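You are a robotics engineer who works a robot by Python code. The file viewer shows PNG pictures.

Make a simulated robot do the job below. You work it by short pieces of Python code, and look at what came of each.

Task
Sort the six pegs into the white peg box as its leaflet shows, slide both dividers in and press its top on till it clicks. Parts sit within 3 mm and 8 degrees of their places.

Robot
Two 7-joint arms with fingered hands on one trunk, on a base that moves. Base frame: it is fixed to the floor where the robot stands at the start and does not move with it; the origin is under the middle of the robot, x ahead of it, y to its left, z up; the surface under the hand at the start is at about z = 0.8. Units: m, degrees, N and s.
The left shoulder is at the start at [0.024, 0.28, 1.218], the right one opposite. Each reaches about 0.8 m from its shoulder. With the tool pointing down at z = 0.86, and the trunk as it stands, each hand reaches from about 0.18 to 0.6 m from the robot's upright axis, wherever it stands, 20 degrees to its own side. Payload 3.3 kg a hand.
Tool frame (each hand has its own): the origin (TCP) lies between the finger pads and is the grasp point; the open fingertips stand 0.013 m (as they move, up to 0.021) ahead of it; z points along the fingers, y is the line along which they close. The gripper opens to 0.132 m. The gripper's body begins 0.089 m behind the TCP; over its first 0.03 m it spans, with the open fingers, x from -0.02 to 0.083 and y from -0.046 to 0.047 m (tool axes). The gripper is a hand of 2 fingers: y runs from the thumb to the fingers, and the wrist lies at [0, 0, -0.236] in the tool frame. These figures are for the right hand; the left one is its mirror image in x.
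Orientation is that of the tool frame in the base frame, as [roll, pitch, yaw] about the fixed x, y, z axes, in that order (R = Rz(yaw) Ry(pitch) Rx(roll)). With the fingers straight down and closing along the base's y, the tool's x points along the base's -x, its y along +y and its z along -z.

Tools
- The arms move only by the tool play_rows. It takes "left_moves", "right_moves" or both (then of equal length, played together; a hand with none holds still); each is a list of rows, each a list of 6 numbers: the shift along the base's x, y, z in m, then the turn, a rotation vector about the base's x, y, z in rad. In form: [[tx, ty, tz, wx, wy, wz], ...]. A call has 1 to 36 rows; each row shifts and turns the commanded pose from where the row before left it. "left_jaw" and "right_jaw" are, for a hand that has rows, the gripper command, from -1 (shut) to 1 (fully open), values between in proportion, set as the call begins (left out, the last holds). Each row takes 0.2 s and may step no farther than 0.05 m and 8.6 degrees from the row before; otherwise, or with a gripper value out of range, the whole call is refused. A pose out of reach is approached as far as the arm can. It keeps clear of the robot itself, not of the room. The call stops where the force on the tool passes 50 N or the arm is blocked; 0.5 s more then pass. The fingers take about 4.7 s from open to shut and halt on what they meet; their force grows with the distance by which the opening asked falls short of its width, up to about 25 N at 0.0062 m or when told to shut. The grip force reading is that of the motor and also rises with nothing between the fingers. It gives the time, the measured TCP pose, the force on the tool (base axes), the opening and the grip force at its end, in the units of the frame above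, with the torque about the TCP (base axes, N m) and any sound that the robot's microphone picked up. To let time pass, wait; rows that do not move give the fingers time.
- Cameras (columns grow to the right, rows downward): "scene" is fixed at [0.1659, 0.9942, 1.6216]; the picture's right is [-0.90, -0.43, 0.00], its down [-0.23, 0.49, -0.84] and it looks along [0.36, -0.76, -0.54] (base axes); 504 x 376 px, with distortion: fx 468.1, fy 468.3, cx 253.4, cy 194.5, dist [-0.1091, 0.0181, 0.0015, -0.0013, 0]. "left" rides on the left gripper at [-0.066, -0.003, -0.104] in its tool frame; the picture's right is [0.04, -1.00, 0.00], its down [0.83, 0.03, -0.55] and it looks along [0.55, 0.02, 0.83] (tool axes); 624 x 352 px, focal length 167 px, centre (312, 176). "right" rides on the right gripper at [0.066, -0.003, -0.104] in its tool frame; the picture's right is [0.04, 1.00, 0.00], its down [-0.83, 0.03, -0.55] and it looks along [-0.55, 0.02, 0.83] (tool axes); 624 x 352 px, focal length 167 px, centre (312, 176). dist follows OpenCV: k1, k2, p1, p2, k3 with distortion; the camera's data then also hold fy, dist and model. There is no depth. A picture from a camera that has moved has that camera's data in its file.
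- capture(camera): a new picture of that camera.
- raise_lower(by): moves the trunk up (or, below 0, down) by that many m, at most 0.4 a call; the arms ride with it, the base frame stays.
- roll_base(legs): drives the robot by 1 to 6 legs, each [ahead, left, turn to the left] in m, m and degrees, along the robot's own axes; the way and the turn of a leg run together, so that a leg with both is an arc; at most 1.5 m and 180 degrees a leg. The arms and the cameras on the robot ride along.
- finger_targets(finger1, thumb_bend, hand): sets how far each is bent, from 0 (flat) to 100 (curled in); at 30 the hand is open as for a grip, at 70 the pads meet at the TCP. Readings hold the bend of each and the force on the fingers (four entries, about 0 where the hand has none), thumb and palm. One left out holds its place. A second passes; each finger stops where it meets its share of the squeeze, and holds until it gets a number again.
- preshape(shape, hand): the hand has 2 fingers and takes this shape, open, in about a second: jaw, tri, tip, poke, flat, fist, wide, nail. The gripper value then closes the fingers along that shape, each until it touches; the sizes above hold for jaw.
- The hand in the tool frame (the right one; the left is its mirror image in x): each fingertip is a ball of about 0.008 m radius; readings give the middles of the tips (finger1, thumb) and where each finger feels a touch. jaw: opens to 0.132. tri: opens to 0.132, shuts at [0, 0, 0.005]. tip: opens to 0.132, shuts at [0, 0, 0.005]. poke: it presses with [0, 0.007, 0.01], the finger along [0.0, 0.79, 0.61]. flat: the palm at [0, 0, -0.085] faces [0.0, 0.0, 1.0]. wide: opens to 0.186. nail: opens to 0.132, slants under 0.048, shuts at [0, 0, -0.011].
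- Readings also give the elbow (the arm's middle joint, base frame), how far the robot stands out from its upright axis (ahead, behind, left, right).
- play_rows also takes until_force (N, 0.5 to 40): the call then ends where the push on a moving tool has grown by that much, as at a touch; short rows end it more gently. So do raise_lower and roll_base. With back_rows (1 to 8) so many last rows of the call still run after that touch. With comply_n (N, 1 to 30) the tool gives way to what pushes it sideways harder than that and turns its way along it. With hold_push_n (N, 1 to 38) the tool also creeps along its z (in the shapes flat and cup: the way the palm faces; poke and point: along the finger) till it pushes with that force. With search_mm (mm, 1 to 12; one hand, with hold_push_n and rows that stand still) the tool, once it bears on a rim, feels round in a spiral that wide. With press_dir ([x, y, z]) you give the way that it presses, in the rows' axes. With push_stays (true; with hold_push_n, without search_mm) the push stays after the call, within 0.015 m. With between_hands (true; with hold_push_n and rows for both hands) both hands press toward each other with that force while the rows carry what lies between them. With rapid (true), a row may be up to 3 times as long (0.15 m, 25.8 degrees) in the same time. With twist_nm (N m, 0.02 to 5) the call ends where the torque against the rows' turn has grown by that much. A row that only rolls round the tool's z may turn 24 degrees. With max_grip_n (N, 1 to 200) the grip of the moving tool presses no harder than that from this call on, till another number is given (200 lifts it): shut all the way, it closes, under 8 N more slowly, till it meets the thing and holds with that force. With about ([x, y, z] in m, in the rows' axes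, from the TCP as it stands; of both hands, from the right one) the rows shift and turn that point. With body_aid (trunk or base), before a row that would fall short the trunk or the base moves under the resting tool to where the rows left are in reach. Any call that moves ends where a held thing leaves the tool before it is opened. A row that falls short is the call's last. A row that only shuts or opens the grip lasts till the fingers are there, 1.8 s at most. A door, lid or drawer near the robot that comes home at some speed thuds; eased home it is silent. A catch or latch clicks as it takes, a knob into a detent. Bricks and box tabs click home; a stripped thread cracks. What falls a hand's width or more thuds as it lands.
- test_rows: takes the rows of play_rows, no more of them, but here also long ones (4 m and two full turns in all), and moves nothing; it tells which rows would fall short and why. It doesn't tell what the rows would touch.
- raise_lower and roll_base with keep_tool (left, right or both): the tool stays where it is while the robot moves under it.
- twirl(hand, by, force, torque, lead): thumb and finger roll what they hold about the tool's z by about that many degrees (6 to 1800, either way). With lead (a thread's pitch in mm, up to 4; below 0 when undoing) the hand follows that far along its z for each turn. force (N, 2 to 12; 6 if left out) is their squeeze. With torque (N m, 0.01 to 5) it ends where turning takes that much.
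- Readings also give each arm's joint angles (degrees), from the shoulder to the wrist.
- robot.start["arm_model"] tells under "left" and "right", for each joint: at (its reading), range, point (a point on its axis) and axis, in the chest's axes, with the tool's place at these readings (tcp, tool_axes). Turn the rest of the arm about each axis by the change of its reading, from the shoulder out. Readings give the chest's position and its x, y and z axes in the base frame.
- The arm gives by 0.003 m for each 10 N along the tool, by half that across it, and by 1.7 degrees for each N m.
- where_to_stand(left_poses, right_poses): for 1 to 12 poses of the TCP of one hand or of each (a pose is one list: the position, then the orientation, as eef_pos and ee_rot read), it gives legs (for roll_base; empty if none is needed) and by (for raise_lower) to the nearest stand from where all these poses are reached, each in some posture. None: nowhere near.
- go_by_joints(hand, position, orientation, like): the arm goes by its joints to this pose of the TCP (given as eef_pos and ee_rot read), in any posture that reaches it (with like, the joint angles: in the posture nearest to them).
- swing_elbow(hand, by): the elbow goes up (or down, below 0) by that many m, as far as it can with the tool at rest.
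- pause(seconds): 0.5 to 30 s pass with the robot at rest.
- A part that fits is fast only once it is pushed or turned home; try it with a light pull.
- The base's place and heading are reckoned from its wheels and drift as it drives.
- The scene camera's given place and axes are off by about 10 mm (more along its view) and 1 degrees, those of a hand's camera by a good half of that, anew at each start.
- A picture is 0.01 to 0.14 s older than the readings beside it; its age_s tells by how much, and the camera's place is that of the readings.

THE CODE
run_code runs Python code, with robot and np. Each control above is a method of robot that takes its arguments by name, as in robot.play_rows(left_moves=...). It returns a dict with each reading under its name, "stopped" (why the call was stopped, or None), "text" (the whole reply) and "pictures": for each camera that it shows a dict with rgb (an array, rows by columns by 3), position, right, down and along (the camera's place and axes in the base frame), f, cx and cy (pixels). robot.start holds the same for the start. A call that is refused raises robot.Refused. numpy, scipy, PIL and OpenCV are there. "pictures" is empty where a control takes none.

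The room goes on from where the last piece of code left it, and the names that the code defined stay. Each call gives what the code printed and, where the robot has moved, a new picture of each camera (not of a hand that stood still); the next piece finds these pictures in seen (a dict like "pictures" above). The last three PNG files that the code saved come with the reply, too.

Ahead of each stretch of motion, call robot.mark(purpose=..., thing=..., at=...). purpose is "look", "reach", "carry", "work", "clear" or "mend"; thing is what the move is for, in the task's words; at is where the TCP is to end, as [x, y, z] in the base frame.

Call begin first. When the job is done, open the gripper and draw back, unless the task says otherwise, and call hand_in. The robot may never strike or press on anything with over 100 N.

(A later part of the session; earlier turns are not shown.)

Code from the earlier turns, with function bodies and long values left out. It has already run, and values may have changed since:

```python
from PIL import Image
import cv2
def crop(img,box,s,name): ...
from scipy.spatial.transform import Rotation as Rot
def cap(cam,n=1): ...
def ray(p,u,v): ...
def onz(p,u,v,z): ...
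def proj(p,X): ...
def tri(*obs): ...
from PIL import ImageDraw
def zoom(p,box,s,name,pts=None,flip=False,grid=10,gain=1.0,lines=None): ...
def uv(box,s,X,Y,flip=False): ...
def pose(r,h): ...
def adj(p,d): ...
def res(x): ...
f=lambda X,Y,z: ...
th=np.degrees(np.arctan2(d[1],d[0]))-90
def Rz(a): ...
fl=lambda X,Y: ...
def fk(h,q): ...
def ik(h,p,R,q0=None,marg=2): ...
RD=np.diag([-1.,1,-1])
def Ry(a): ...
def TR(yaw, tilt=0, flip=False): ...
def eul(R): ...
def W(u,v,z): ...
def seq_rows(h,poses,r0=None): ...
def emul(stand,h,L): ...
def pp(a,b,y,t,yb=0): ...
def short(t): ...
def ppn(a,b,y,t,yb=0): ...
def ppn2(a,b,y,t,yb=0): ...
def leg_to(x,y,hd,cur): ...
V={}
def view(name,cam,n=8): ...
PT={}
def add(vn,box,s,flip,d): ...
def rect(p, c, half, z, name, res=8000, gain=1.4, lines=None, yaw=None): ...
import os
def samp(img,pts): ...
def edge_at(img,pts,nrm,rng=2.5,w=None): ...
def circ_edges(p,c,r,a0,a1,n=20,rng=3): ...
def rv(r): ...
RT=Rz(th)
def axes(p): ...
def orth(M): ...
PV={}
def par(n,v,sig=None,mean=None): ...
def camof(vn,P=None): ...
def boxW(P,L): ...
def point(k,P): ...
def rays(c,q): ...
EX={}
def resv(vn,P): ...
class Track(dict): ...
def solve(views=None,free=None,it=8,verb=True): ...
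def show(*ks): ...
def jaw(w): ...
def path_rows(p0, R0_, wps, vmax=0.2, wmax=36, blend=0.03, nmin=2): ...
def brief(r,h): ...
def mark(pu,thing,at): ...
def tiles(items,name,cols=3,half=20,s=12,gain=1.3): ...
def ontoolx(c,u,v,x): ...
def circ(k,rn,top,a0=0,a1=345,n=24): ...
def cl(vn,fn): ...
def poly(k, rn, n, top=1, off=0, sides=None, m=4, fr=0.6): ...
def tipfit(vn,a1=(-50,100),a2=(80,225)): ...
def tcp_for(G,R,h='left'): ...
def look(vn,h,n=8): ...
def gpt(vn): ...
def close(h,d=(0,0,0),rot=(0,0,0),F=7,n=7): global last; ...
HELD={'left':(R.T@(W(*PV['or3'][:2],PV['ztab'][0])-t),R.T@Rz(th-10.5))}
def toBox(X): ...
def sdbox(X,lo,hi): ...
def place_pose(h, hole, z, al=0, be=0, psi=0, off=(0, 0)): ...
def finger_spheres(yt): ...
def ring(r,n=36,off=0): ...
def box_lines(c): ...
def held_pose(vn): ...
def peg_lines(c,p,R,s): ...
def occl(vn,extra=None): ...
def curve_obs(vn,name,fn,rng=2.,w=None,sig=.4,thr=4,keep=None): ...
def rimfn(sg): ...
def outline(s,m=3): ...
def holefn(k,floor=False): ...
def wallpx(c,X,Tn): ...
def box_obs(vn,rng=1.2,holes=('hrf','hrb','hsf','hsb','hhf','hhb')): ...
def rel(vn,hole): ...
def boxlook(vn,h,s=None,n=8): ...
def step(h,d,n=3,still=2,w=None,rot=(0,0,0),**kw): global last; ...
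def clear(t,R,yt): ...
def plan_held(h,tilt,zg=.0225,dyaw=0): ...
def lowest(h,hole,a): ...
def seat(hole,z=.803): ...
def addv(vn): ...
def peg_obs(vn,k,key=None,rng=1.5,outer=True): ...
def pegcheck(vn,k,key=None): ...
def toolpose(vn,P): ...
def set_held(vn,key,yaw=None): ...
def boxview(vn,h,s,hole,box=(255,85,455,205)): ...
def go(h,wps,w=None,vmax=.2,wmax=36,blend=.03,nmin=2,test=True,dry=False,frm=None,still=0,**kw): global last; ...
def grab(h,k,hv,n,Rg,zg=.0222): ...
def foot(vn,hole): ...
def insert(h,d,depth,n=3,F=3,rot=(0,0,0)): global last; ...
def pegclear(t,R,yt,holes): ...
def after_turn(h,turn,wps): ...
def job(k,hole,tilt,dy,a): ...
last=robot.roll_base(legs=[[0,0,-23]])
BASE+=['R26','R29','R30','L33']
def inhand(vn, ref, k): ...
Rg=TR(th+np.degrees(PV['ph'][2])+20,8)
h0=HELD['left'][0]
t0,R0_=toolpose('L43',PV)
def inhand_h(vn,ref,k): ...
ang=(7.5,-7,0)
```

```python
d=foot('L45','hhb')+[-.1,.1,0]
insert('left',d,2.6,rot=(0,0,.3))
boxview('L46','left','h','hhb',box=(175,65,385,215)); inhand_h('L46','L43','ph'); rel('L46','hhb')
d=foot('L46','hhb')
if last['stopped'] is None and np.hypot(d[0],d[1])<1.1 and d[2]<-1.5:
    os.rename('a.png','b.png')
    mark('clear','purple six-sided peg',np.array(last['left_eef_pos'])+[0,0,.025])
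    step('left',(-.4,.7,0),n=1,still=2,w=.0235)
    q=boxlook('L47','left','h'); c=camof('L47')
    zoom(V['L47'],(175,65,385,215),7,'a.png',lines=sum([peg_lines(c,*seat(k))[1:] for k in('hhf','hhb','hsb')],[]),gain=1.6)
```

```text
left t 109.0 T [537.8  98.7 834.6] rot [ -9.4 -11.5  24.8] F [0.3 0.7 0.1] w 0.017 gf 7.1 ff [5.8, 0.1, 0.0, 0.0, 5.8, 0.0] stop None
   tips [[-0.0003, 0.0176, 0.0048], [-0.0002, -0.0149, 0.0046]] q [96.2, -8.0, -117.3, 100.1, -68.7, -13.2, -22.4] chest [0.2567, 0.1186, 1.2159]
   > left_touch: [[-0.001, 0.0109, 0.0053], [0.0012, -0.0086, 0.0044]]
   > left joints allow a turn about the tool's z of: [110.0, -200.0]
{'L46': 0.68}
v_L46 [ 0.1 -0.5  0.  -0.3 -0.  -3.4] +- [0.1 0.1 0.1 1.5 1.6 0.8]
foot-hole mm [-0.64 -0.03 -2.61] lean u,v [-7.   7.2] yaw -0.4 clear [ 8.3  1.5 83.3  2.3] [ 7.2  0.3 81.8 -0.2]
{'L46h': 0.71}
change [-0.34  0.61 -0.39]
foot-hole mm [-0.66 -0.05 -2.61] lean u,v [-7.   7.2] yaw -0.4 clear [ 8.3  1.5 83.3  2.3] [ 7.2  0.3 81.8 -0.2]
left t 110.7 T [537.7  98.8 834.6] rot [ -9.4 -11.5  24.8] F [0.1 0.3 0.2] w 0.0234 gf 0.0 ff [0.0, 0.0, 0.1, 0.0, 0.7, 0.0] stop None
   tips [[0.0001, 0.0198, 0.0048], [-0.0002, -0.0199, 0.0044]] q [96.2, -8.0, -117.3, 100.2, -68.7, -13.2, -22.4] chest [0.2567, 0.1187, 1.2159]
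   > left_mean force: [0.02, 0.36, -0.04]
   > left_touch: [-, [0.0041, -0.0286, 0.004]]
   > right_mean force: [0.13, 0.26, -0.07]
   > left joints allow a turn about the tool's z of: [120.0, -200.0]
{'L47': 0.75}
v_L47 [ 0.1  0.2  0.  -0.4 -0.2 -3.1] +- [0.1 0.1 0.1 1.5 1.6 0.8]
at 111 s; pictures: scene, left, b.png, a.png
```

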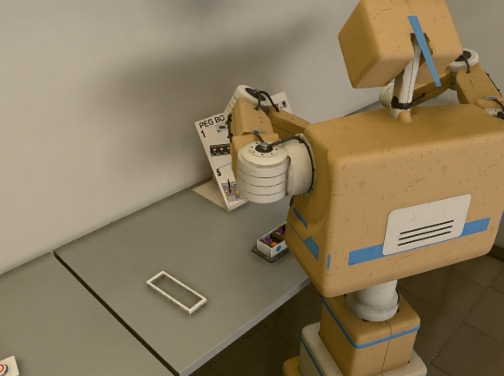

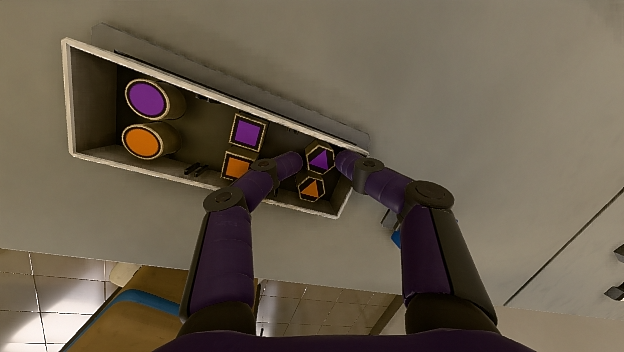

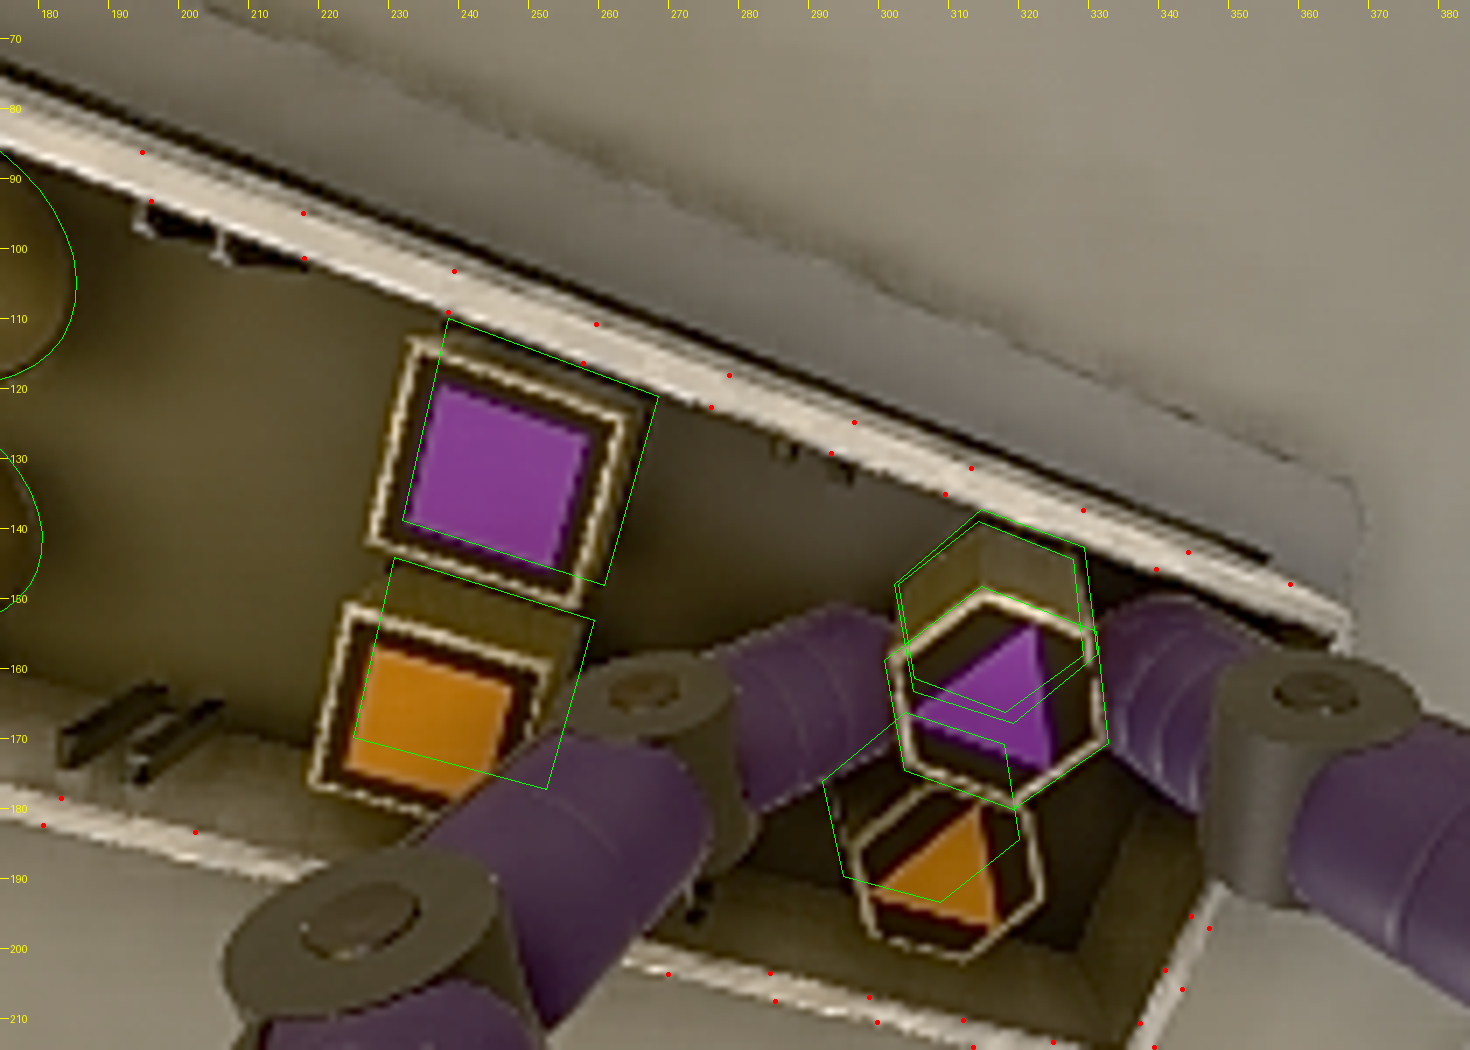

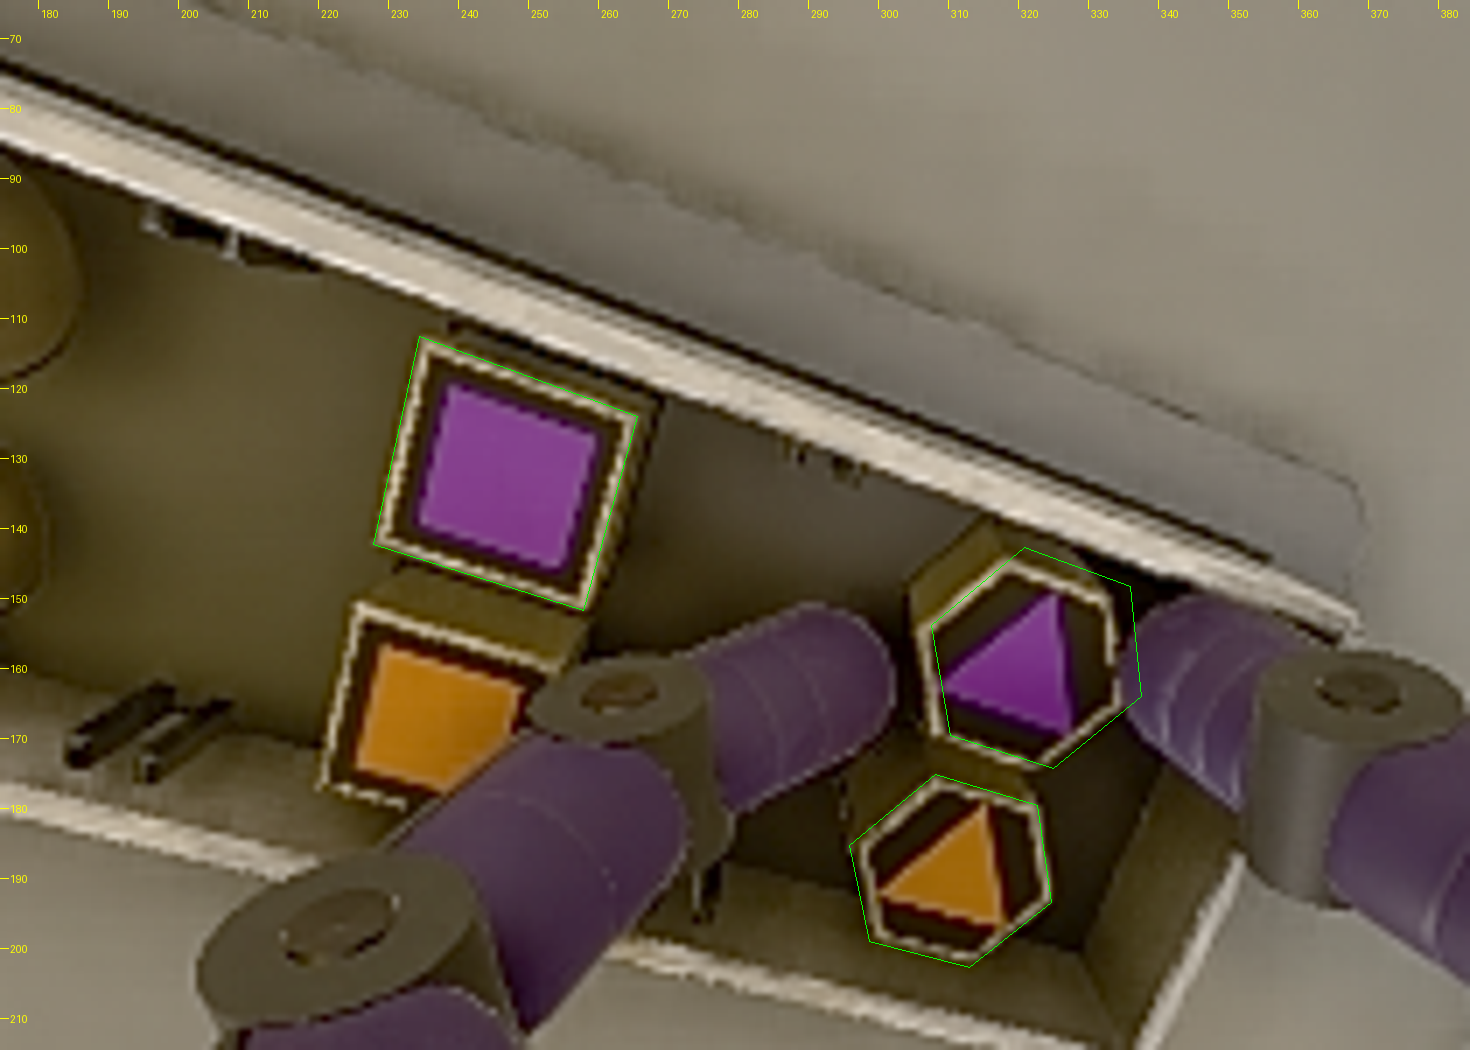

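```python
t,R=toolpose('L47',PV); up=(t+RT@[-.003,.003,.025],R)
go('left',[up],frm='L47',vmax=.08,test=False)
q=boxlook('L48','left'); c=camof('L48')
HOLES=('hrf','hrb','hsf','hsb','hhf','hhb')
zoom(V['L48'],(110,55,385,215),5,'a.png',lines=sum([peg_lines(c,*seat(k))[1:] for k in HOLES],[]),gain=1.6)
def rectP(vn,o,ex,ey,size,res=14000,gain=1.7,lines=None,label=''):
    c=camof(vn); nx,ny=int(size[0]*res),int(size[1]*res)
    a=(np.arange(nx)+.5)/res-size[0]/2; b=size[1]/2-(np.arange(ny)+.5)/res
    X=np.array(o)+a[None,:,None]*np.array(ex)+b[:,None,None]*np.array(ey)
    q=proj(c,X.reshape(-1,3)).reshape(ny,nx,2).astype(np.float32)
    im=cv2.remap(c['rgb'],q[...,0],q[...,1],cv2.INTER_CUBIC); im=Image.fromarray((255*(im/255.)**(1/gain)).astype(np.uint8)); d=ImageDraw.Draw(im)
    for k in range(-100,101,5):
        x=nx/2+k/1000*res; d.line([(x,0),(x,8)],fill='yellow'); d.text((x+2,8),str(k),fill='yellow')
        y=ny/2-k/1000*res; d.line([(0,y),(8,y)],fill='yellow'); d.text((10,y-5),str(k),fill='yellow')
    for L in lines or []: d.line([(nx/2+x*res,ny/2-y*res) for x,y in L],fill=(0,255,0))
    d.text((nx-90,ny-14),vn+' '+label,fill='cyan'); return im
def sheet(ims,cols,name):
    w,h=ims[0].size; a=Image.new('RGB',(w*cols,h*((len(ims)+cols-1)//cols)))
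    for j,im in enumerate(ims): a.paste(im,(w*(j%cols),h*(j//cols)))
    a.save(name)
eu,ev,ez=RT[:,0],RT[:,1],RT[:,2]
ims=[]
for vn,su,sv in[('L47',-1,1),('L45',-1,1),('L17',-1,1),('L39',-1,-1),('R29',1,1),('R29',1,-1),('L9',1,1),('L9',1,-1)]:
    ims.append(rectP(vn,boxW(PV,[su*.0243,sv*.027,.82])[0],-ev,ez,(.026,.04),lines=[[(0,-.02),(0,.02)]],label=str((su,sv))))
sheet(ims,4,'b.png')
occl('R32'); box_obs('R32',1.2,holes=()); solve(['R32'],['v_R32'],it=3)
ims=[]
for vn,v in[('L21',-.0265),('L38',-.0265),('R29',-.0265),('R31',-.0265),('L21',-.069),('L38',-.069),('R29',-.069),('L2',-.069)]:
    ims.append(rectP(vn,W(.4995,v,.813),eu,ez,(.07,.032),res=9000,gain=1.3))
sheet(ims,2,'c.png')
```

```text
left t 112.1 T [535.7 100.7 859.4] rot [ -9.6 -11.5  25.3] F [0.3 1.  0.5] w 0.0216 gf 0.1 ff [0.1, 0.0, 0.1, 0.0, 0.1, 0.0] stop None
   tips [[-0.0001, 0.0198, 0.0061], [-0.0001, -0.0199, 0.005]] q [99.6, -7.1, -114.1, 104.0, -71.5, -10.7, -19.3] chest [0.2567, 0.1187, 1.2159]
   > left joints allow a turn about the tool's z of: [140.0, -190.0]
{'L48': 0.54}
v_L48 [-0.5  1.  -0.8 -0.2  0.2 -1.9] +- [0.1 0.1 0.2 1.6 1.7 0.9]
{'R32': 0.84}
at 112 s; pictures: scene, left, a.png, b.png, c.png
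```

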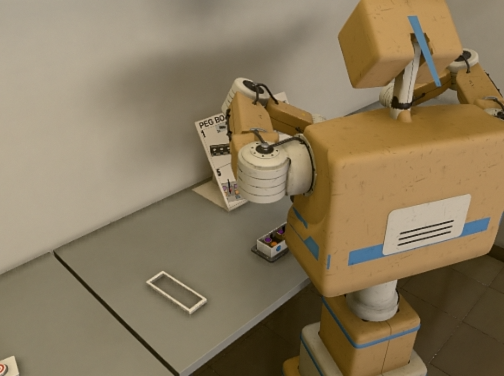

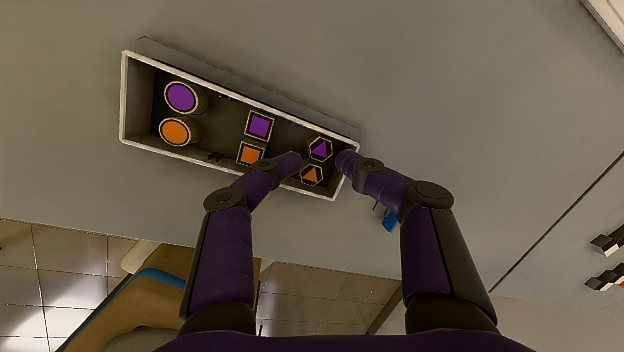

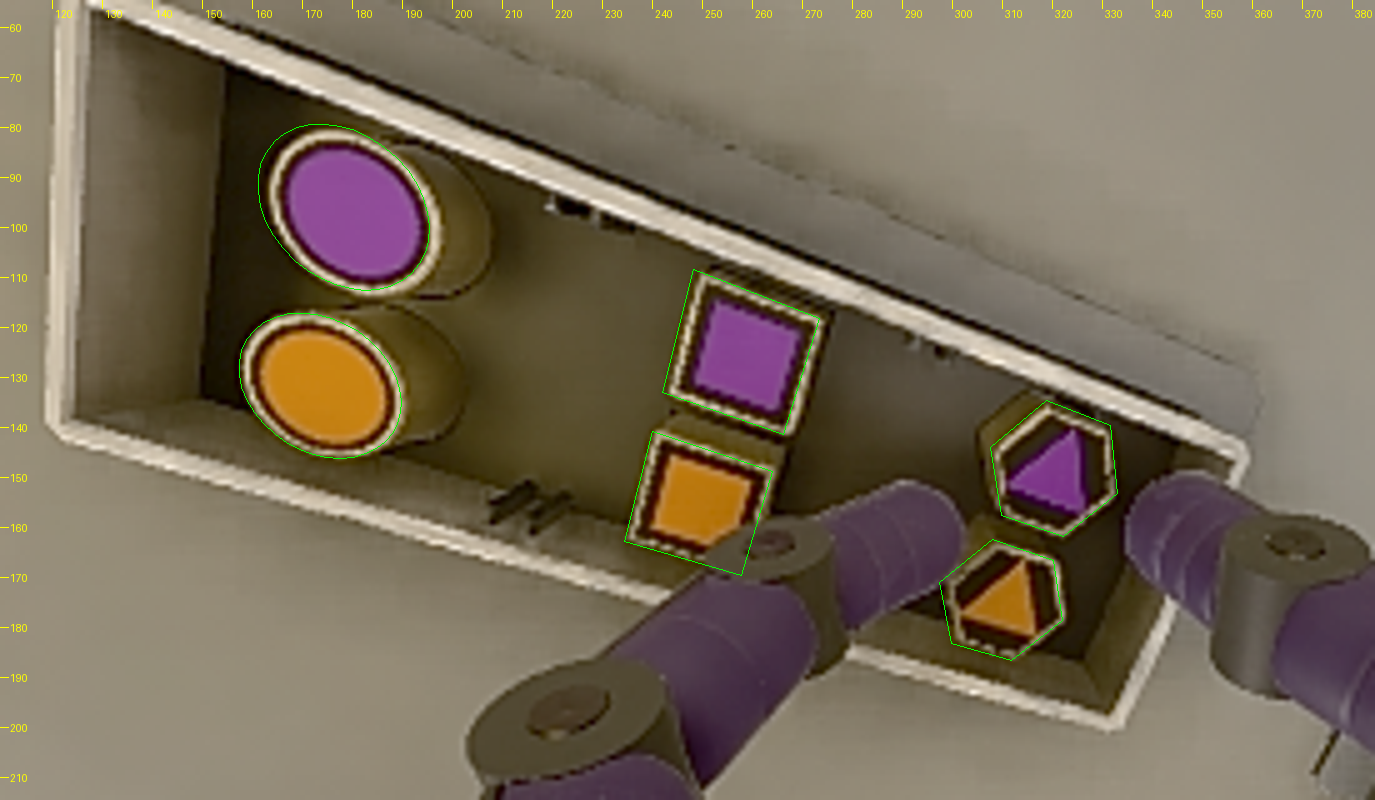

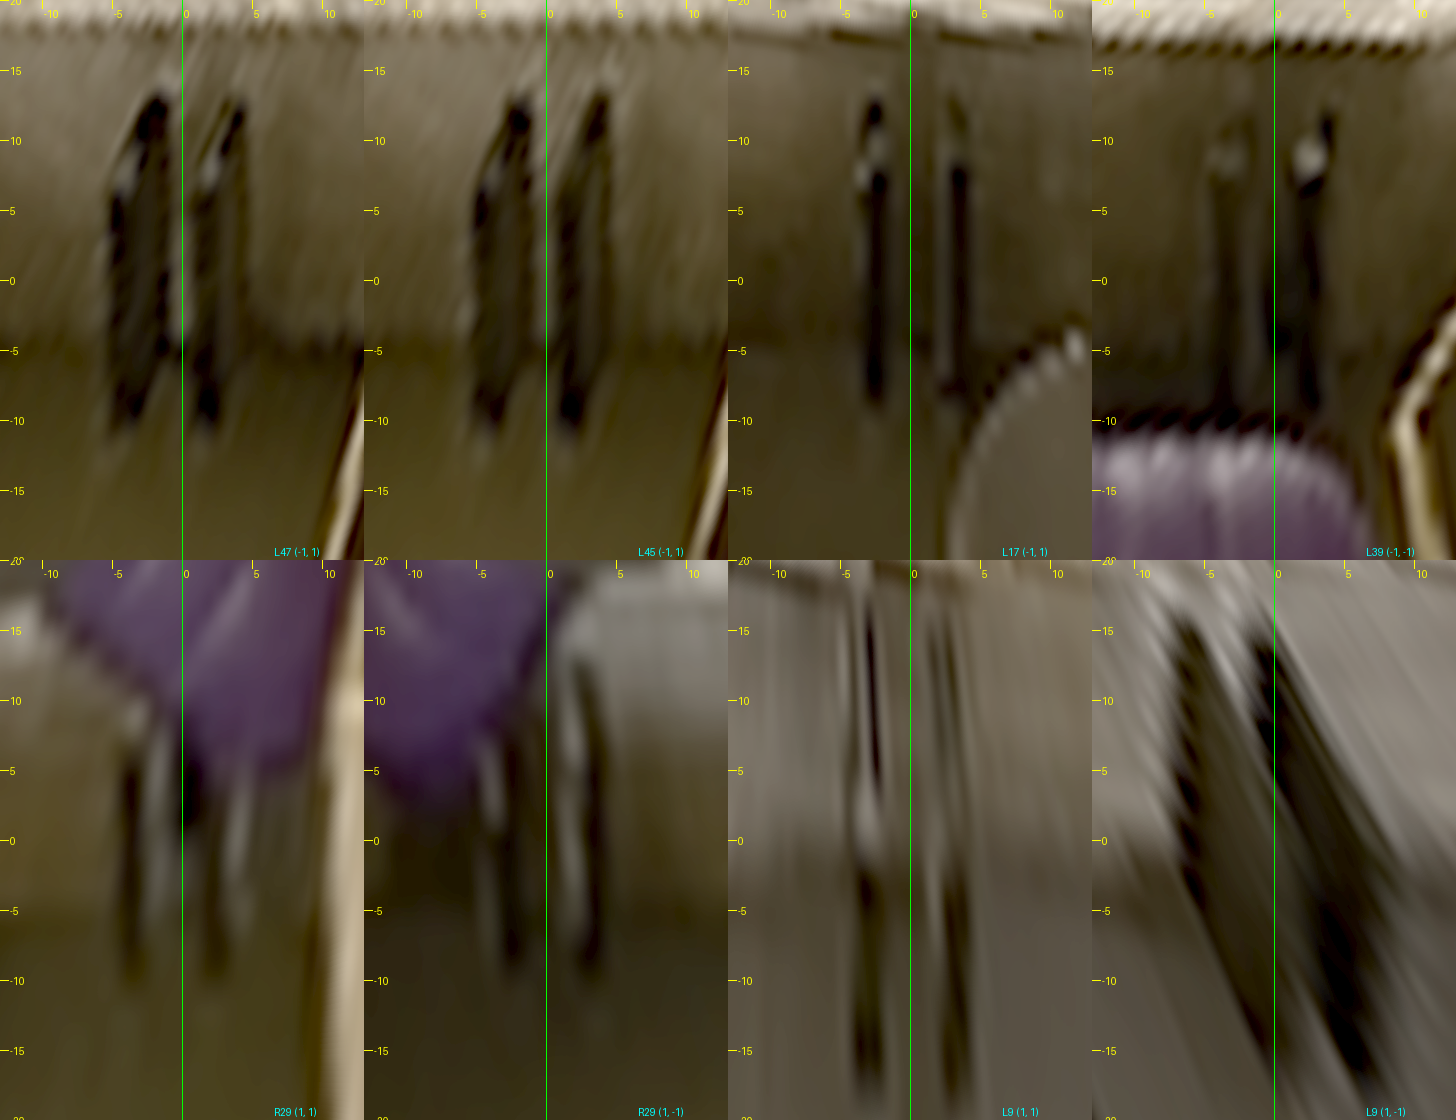

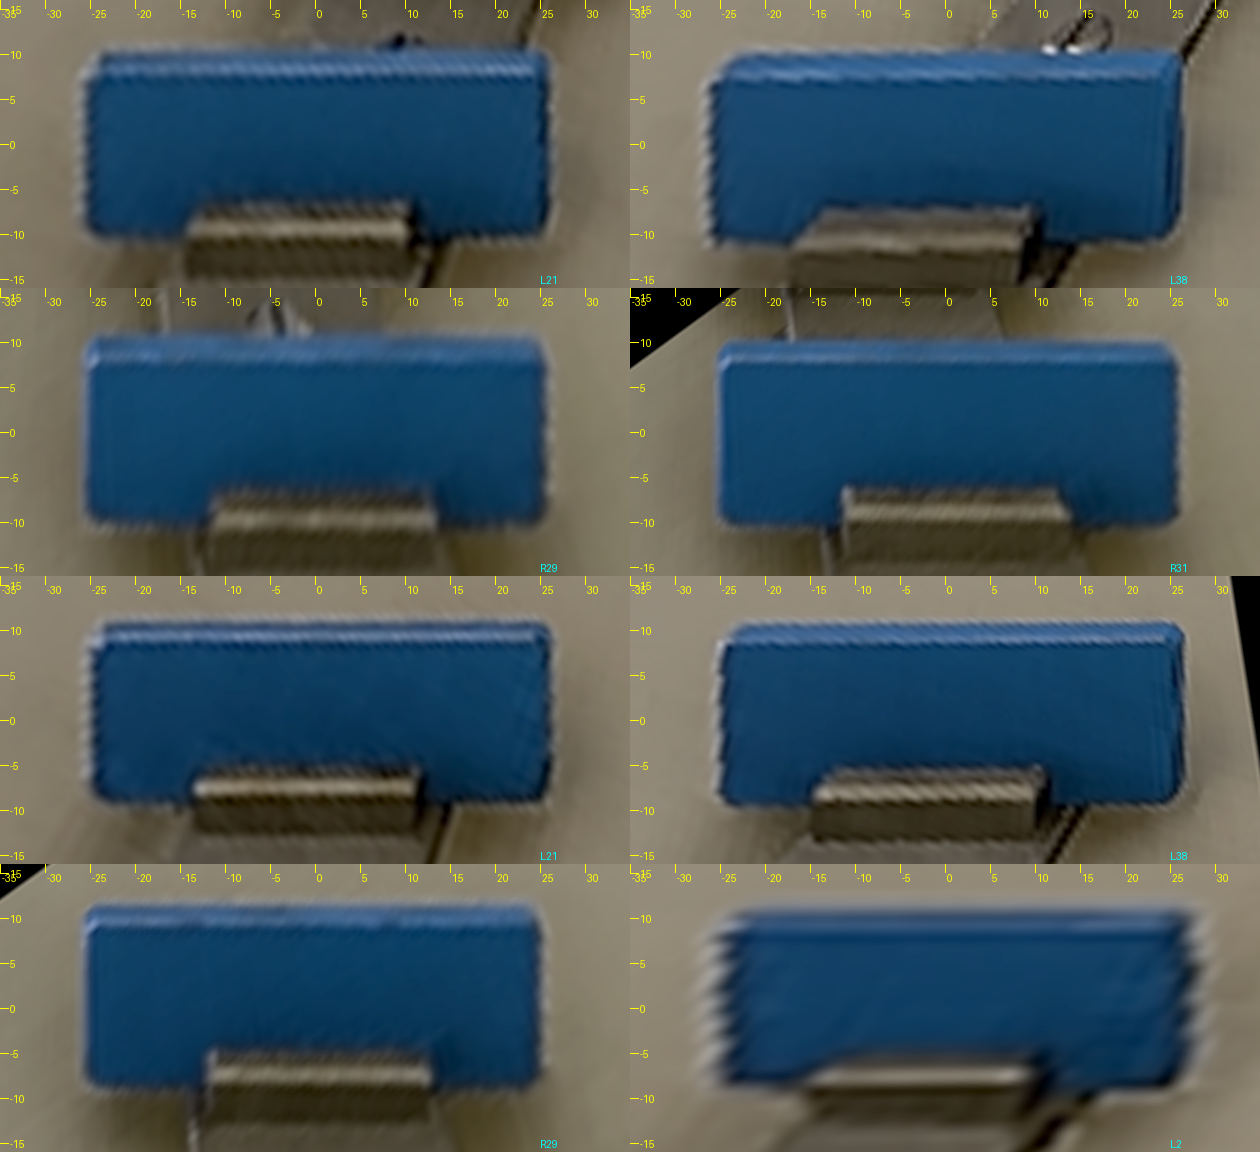

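```python
turn=24; x,y,_=last['robot x, y, heading']; cb=np.array([x,y,0])
park=Rz(-turn)@(W(*PV['lid'][:2],.89)-cb)+cb
mark('clear','purple six-sided peg',park)
go('left',[(W(.56,.14,.885),TR(th+15,6)),(park,TR(th+4.6-turn,0))],w=.08,frm='L48',vmax=.18)
mark('reach','first divider',W(.4995,-.0265,.823))
last=robot.roll_base(legs=[[0,0,turn]]); brief(last,'right'); print(last['robot x, y, heading'])
STAND=4; par('st4',np.zeros(6),[.003,.003,.0003,.001,.001,.008])
look('R49','right',10); look('L49','left',10); occl('R49'); occl('L49')
for rng in(2,1.3,1.):
    q=box_obs('R49',rng,holes=()); solve(['R49'],['st4','v_R49'],it=3)
show('st4')
par('dd',[.0251,.0015,.0092],.001); par('d1',[.4995,-.0265,.8128,0,0,0],[.01,.01,.01,.03,.005,.05]); par('d2',[.4995,-.0695,.8128,0,0,0],[.01,.01,.01,.03,.005,.05])
SG=np.array([[a,b,c_] for a in(1,-1) for b in(1,-1) for c_ in(1,-1)])
def cham(h,c=.0006): return np.vstack([SG*(np.array(h)-c*(1-np.eye(3)[i])) for i in range(3)])
def divfn(key): return lambda P:(cham(P['dd'])@rv(P[key][3:]).T+P[key][:3])@RT.T
def hull_obs(vn,name,fn,rng,w,thr=8,keep=None,sig=.4,sp=3,usemask=True):
    c=camof(vn); a=proj(c,fn(PV)); H=cv2.convexHull(a.astype(np.float32))[:,0].astype(float); ce=H.mean(0); pts=[];ns=[]
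    for i in range(len(H)):
        p0,p1=H[i],H[(i+1)%len(H)]; L=np.linalg.norm(p1-p0)
        if L<1.3: continue
        n=np.array([p1[1]-p0[1],p0[0]-p1[0]])/L; n*=np.sign(n@(p0-ce)); m=max(1,int(L/sp))
        for f_ in (np.arange(m)+.5)/m: pts.append(p0+(p1-p0)*f_); ns.append(n)
    pts=np.array(pts); ns=np.array(ns); q,g=edge_at(c['rgb'],pts,ns,rng,w); Hh,Ww=c['rgb'].shape[:2]
    ok=(g>thr)&(pts[:,0]>2)&(pts[:,0]<Ww-3)&(pts[:,1]>2)&(pts[:,1]<Hh-3)
    if usemask and 'mask' in V[vn]: ok&=V[vn]['mask'][np.clip(pts[:,1].round().astype(int),0,Hh-1),np.clip(pts[:,0].round().astype(int),0,Ww-1)]==0
    if keep: ok&=keep(c,pts,ns)
    q=q[ok];ns=ns[ok]
    EX.setdefault(vn,{})[name]=lambda c,P:((proj(c,fn(P))@ns.T).max(0)-(q*ns).sum(1))/sig
    return q
def outside(c,X,pts,m=1.5):
    H=cv2.convexHull(proj(c,X).astype(np.float32)); return np.array([cv2.pointPolygonTest(H,(float(a),float(b)),True)<-m for a,b in pts])
def div_obs(vn,key,rng=1.3):
    def keep(c,pts,ns):
        ok=outside(c,(SG*[.013,.005,.003]+[PV[key][0],PV[key][1],.8035])@RT.T,pts)
        o='d2' if key=='d1' else 'd1'
        return ok&outside(c,divfn(o)(PV),pts,2)
    return hull_obs(vn,key,divfn(key),rng,[1,0,-1],keep=keep)
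DV=['L21','L22','L36','L38','R25','R29','R30','R32','R49']
BASE=list(dict.fromkeys(BASE+DV+['L37','L44','L45']))
for it in range(3):
    Q={vn:np.vstack([div_obs(vn,k,2 if it==0 else 1.2) for k in('d1','d2')]) for vn in DV}
    solve(DV,['dd','d1','d2'],it=3,verb=False)
solve(BASE,it=3); show('dd','d1','d2','st4','m_right','box','rim')
tiles([(V[vn],Q[vn].mean(0),dict(pts=Q[vn])) for vn in('R49','R32','R29','L21')],'a.png',cols=2,half=45,s=7)
```

```text
left t 115.3 T [670.2 321.9 889.3] rot [ -0.5   0.1 -19.4] F [0.2 0.8 0.5] w 0.0803 gf 0.1 ff [0.0, 0.0, 0.0, 0.1, 0.1, 0.1] stop None
   tips [[-0.0001, 0.0485, 0.0059], [0.0001, -0.0482, 0.0051]] q [110.2, 42.4, -125.1, 108.6, -64.4, 6.6, -110.0] chest [0.2573, 0.1198, 1.2191]
   > left joints allow a turn about the tool's z of: [60.0, -280.0]
right t 116.8 T [503.9 -22.5 899.4] rot [-0.2 -0.2  0.7] F [-0.1 -0.3  0.1] w 0.0297 gf 0.1 ff [0.0, 0.0, 0.1, 0.0, 0.0, 0.0] stop None
   tips [[-0.0002, 0.0238, 0.0047], [-0.0006, -0.0231, 0.0043]] q [107.4, 28.1, -115.4, 123.9, -67.8, 2.2, 90.1] chest [0.2598, 0.1244, 1.2188]
[0.2509, 0.1253, -21.2]
{'R49': 1.32}
{'R49': 0.69}
{'R49': 0.61}
st4 [-0.4  1.1 -0.   0.1  0.   1.5] +- [1.1 1.1 0.3 0.9 0.9 2.4]
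{'R0': 0.98, 'S0': 0.44, 'L1': 0.77, 'R1': 0.55, 'L2': 0.68, 'L3': 0.59, 'L4': 0.52, 'L6': 0.8, 'L7': 0.94, 'L8': 0.66, 'L10': 0.35, 'L13': 0.54, 'L14': 0.76, 'L18': 0.5, 'L21': 0.64, 'L22': 0.68, 'R25': 0.77, 'L25': 0.49, 'R26': 0.49, 'R29': 0.55, 'R30': 0.53, 'L33': 0.59, 'L36': 0.59, 'L38': 0.75, 'R32': 0.76, 'R49': 0.58, 'L37': 0.71, 'L44': 0.58, 'L45': 0.64}
dd [25.2  1.7  9.1] +- [0.  0.1 0.1]
d1 [499.5 -27.1 812.5 -10.4  -3.8   1.8] +- [0.3 0.3 0.5 6.8 3.2 2.8]
d2 [499.4 -71.1 812.5 -14.8  -3.8  -2. ] +- [0.3 0.4 0.5 7.4 2.9 3.5]
st4 [-0.6  0.6  0.  -0.  -0.1  2.7] +- [1.1 1.1 0.3 0.9 0.9 2.2]
m_right [ 6.6 -3.  -9.2 -1.8 -6.2  1. ] +- [0.3 0.2 0.4 1.  1.3 1. ]
box [529.8 150.9  -0.7] +- [0.2 0.2 0.9]
rim [ 27.4  81.5 835.7] +- [0.  0.1 0.4]
at 117 s; pictures: scene, right, left, a.png
```

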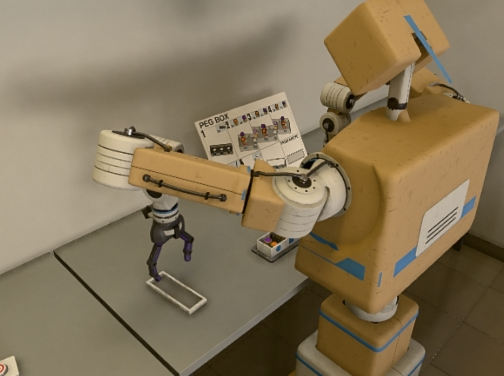

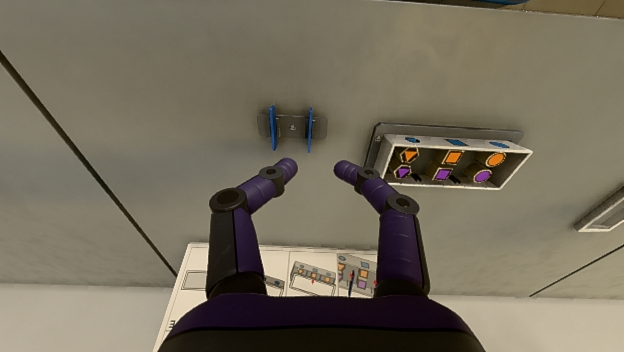

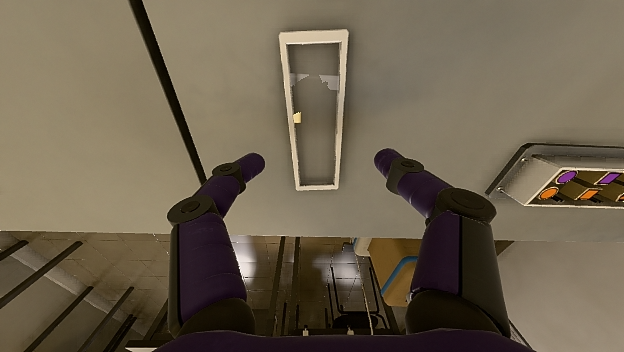

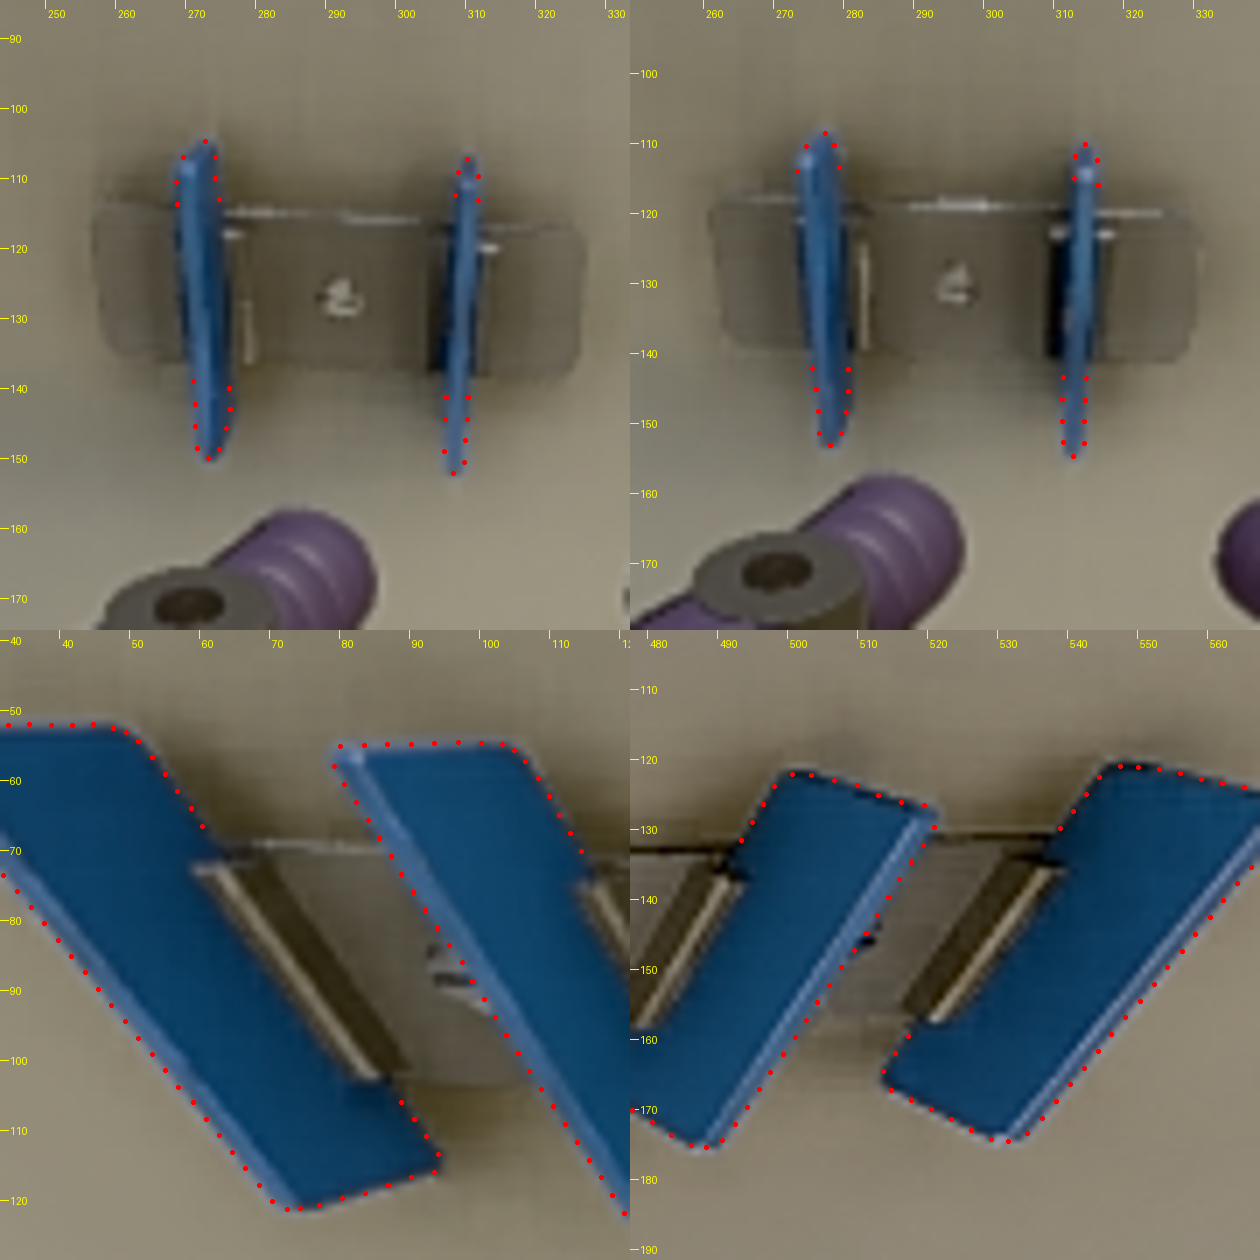

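```python
def div_lines(c,p,R):
    h=PV['dd']; L=[]
    for s in(1,-1): L.append(proj(c,p+(np.array([[1,s,1],[1,s,-1],[-1,s,-1],[-1,s,1],[1,s,1]])*h)@R.T))
    return L
def div_reach(key,frm,vn,via=None):
    Rg=TR(th+np.degrees(PV[key][5]),0); G=W(*PV[key][:2],PV[key][2]+.005)
    go('right',(via or [])+[(tcp_for(G+[0,0,.03],Rg,'right'),Rg),(tcp_for(G,Rg,'right'),Rg)],frm=frm,w=.016,vmax=.13,blend=.012,still=2)
    look(vn,'right'); occl(vn); par(key+'b',PV[key],[.003,.003,.0004,.01,.003,.01])
    for rng in(2.5,1.3,1.1):
        box_obs(vn,min(rng,1.6),holes=()); solve([vn],['v_'+vn],it=3,verb=False)
    for rng in(2.5,1.3,1.1):
        q=hull_obs(vn,key,divfn(key+'b'),rng,[1,0,-1],usemask=False); solve([vn],[key+'b'],it=3,verb=rng<1.2)
    show(key+'b','v_'+vn); c=camof(vn)
    d=W(*PV[key+'b'][:2],PV[key+'b'][2]+.005)-gpt(vn); dy=np.degrees(PV[key+'b'][5])-eul(RT.T@c['R']@RD.T)[2]; print('div-grip',RT.T@d*1000,dy)
    zoom(V[vn],(265,115,365,215),9,'a.png',pts=q,flip=True,gain=1.3); return d,dy
del PV['d1b'],PV['d2b'],PT['d1b'],PT['d2b'],PT['d1f'],PT['d2f']
d,dy=div_reach('d1','R49','R50')
```

```text
right t 118.7 T [498.4 -27.4 821.1] rot [-0.2 -0.   0.3] F [-0.5  0.7 -0.1] w 0.0154 gf 0.0 ff [0.0, 0.0, 0.0, 0.0, 0.0, 0.1] stop None
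   tips [[0.0007, 0.0159, 0.0053], [0.0002, -0.0163, 0.0042]] q [95.1, 27.3, -120.2, 117.0, -63.0, -9.5, 84.1] chest [0.2588, 0.1225, 1.2193]
   > left_mean force: [-0.27, 0.32, 0.09]
   > right_mean force: [0.21, 0.02, -0.39]
   > right joints allow a turn about the tool's z of: [90.0, -260.0]
{'R50': 1.1}
d1b [499.3 -26.4 812.5  -8.9  -3.7   6.1] +- [0.3 0.1 0.4 9.5 3.  4.2]
v_R50 [ 0.6 -0.4  0.6  1.3  0.  -0.5] +- [0.3 0.2 0.3 1.  1.5 1.2]
div-grip [0.5276 1.2418 0.6757] -0.03968891382927853
at 119 s; pictures: scene, right, a.png
```

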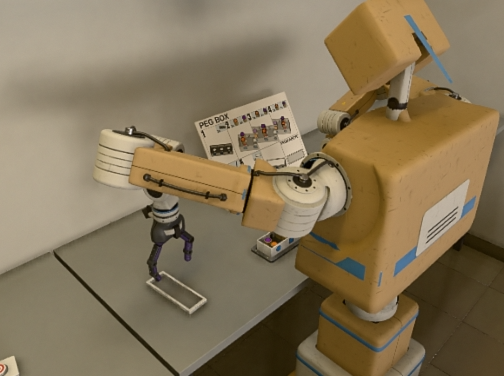

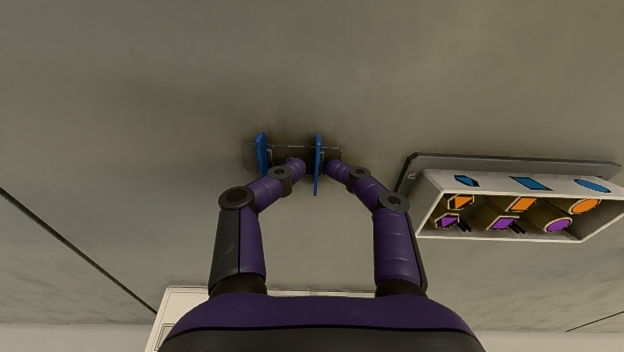

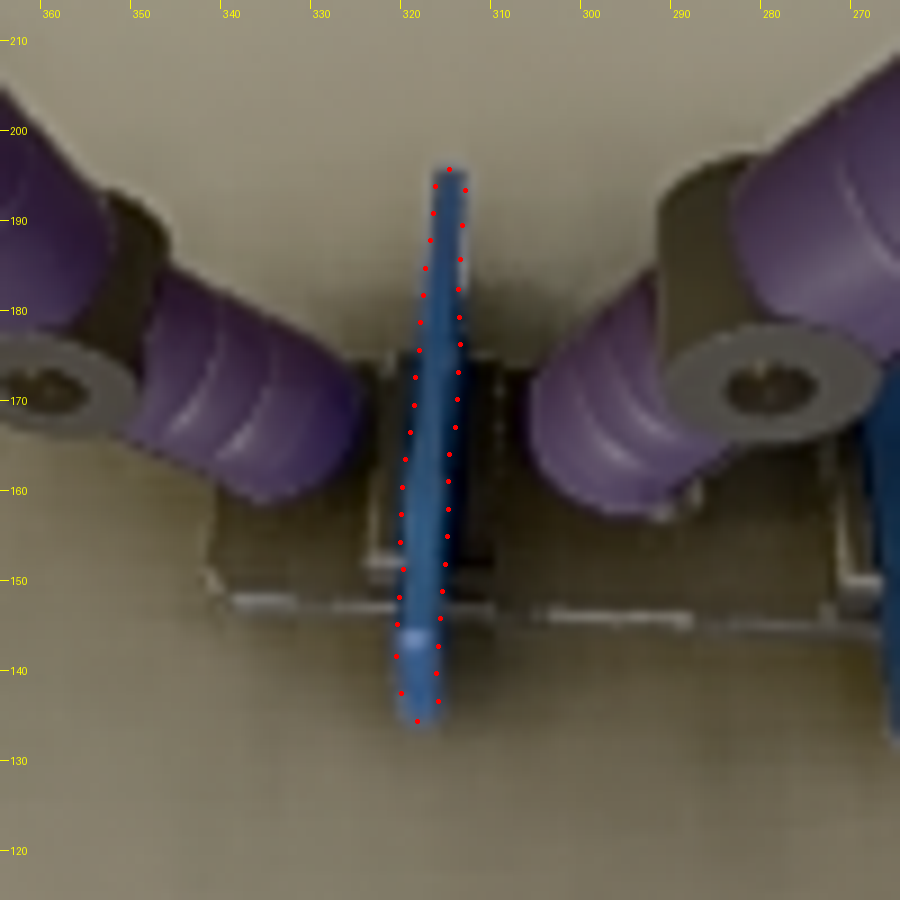

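```python
close('right',d*[1,1,1]-RT@[0,.0002,0],n=6)
def heldfn(vn,key):
    def fn(P):
        t,R=toolpose(vn,P); return (cham(P['dd'])@rv(P[key][3:]).T+P[key][:3])@(R@RD.T).T+t
    return fn
def div_inhand(vn,key):
    for rng in(2,1.3,1.1):
        q=hull_obs(vn,'held',heldfn(vn,key),rng,[1,-.5,-.5],usemask=False,thr=5,sp=2); 
        solve([vn],[key],it=3,verb=rng<1.2)
    del EX[vn]['held']
    show(key); Q=RD.T@rv(PV[key][3:]); HELD['right']=(RD.T@PV[key][:3]-Q@[0,0,PV['dd'][2]],Q); return q
def div_first(vn,key):
    look(vn,'right'); occl(vn)
    for rng in(1.6,1.1): box_obs(vn,rng,holes=()); solve([vn],['v_'+vn],it=3,verb=False)
    t,R=toolpose(vn,PV); Rh=R@RD.T
    par('h'+key,list(Rh.T@(RT@PV[key+'b'][:3]-t))+list(Rot.from_matrix(Rh.T@RT@rv(PV[key+'b'][3:]*[1,0,1])).as_rotvec()),[.001,.003,.0004,.05,.006,.05]); show('h'+key)
    q=div_inhand(vn,'h'+key); zoom(V[vn],(265,115,365,215),9,'a.png',pts=q,flip=True,gain=1.3)
div_first('R51','d1')
```

```text
right t 120.8 T [498.9 -26.9 821.9] rot [-0.1  0.   0.3] F [0.4 0.9 0.2] w 0.0002 gf 7.2 ff [7.3, 0.0, 0.0, 0.0, 5.7, 0.1] stop None
   tips [[-0.0001, 0.0066, 0.005], [-0.0005, -0.0072, 0.0044]] q [95.2, 27.3, -120.1, 117.1, -63.0, -9.5, 84.1] chest [0.2589, 0.1226, 1.2193]
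   > left_mean force: [-0.22, 0.08, 0.06]
   > right_mean force: [-0.07, 0.08, 0.1]
   > right_touch: [[0.0012, 0.0032, 0.0062], [-0.0006, -0.0009, 0.005]]
   > right joints allow a turn about the tool's z of: [90.0, -260.0]
hd1 [ 0.2  0.3 -9.7 -7.3  1.5 -0.5] +- [ 0.  0. -0. -0.  0. -0.]
{'R51': 1.01}
hd1 [ 0.2  0.4 -9.8 14.6  1.7  9.9] +- [ 0.3  0.1  0.4 10.2  5.9  6. ]
at 121 s; pictures: scene, right, a.png
```

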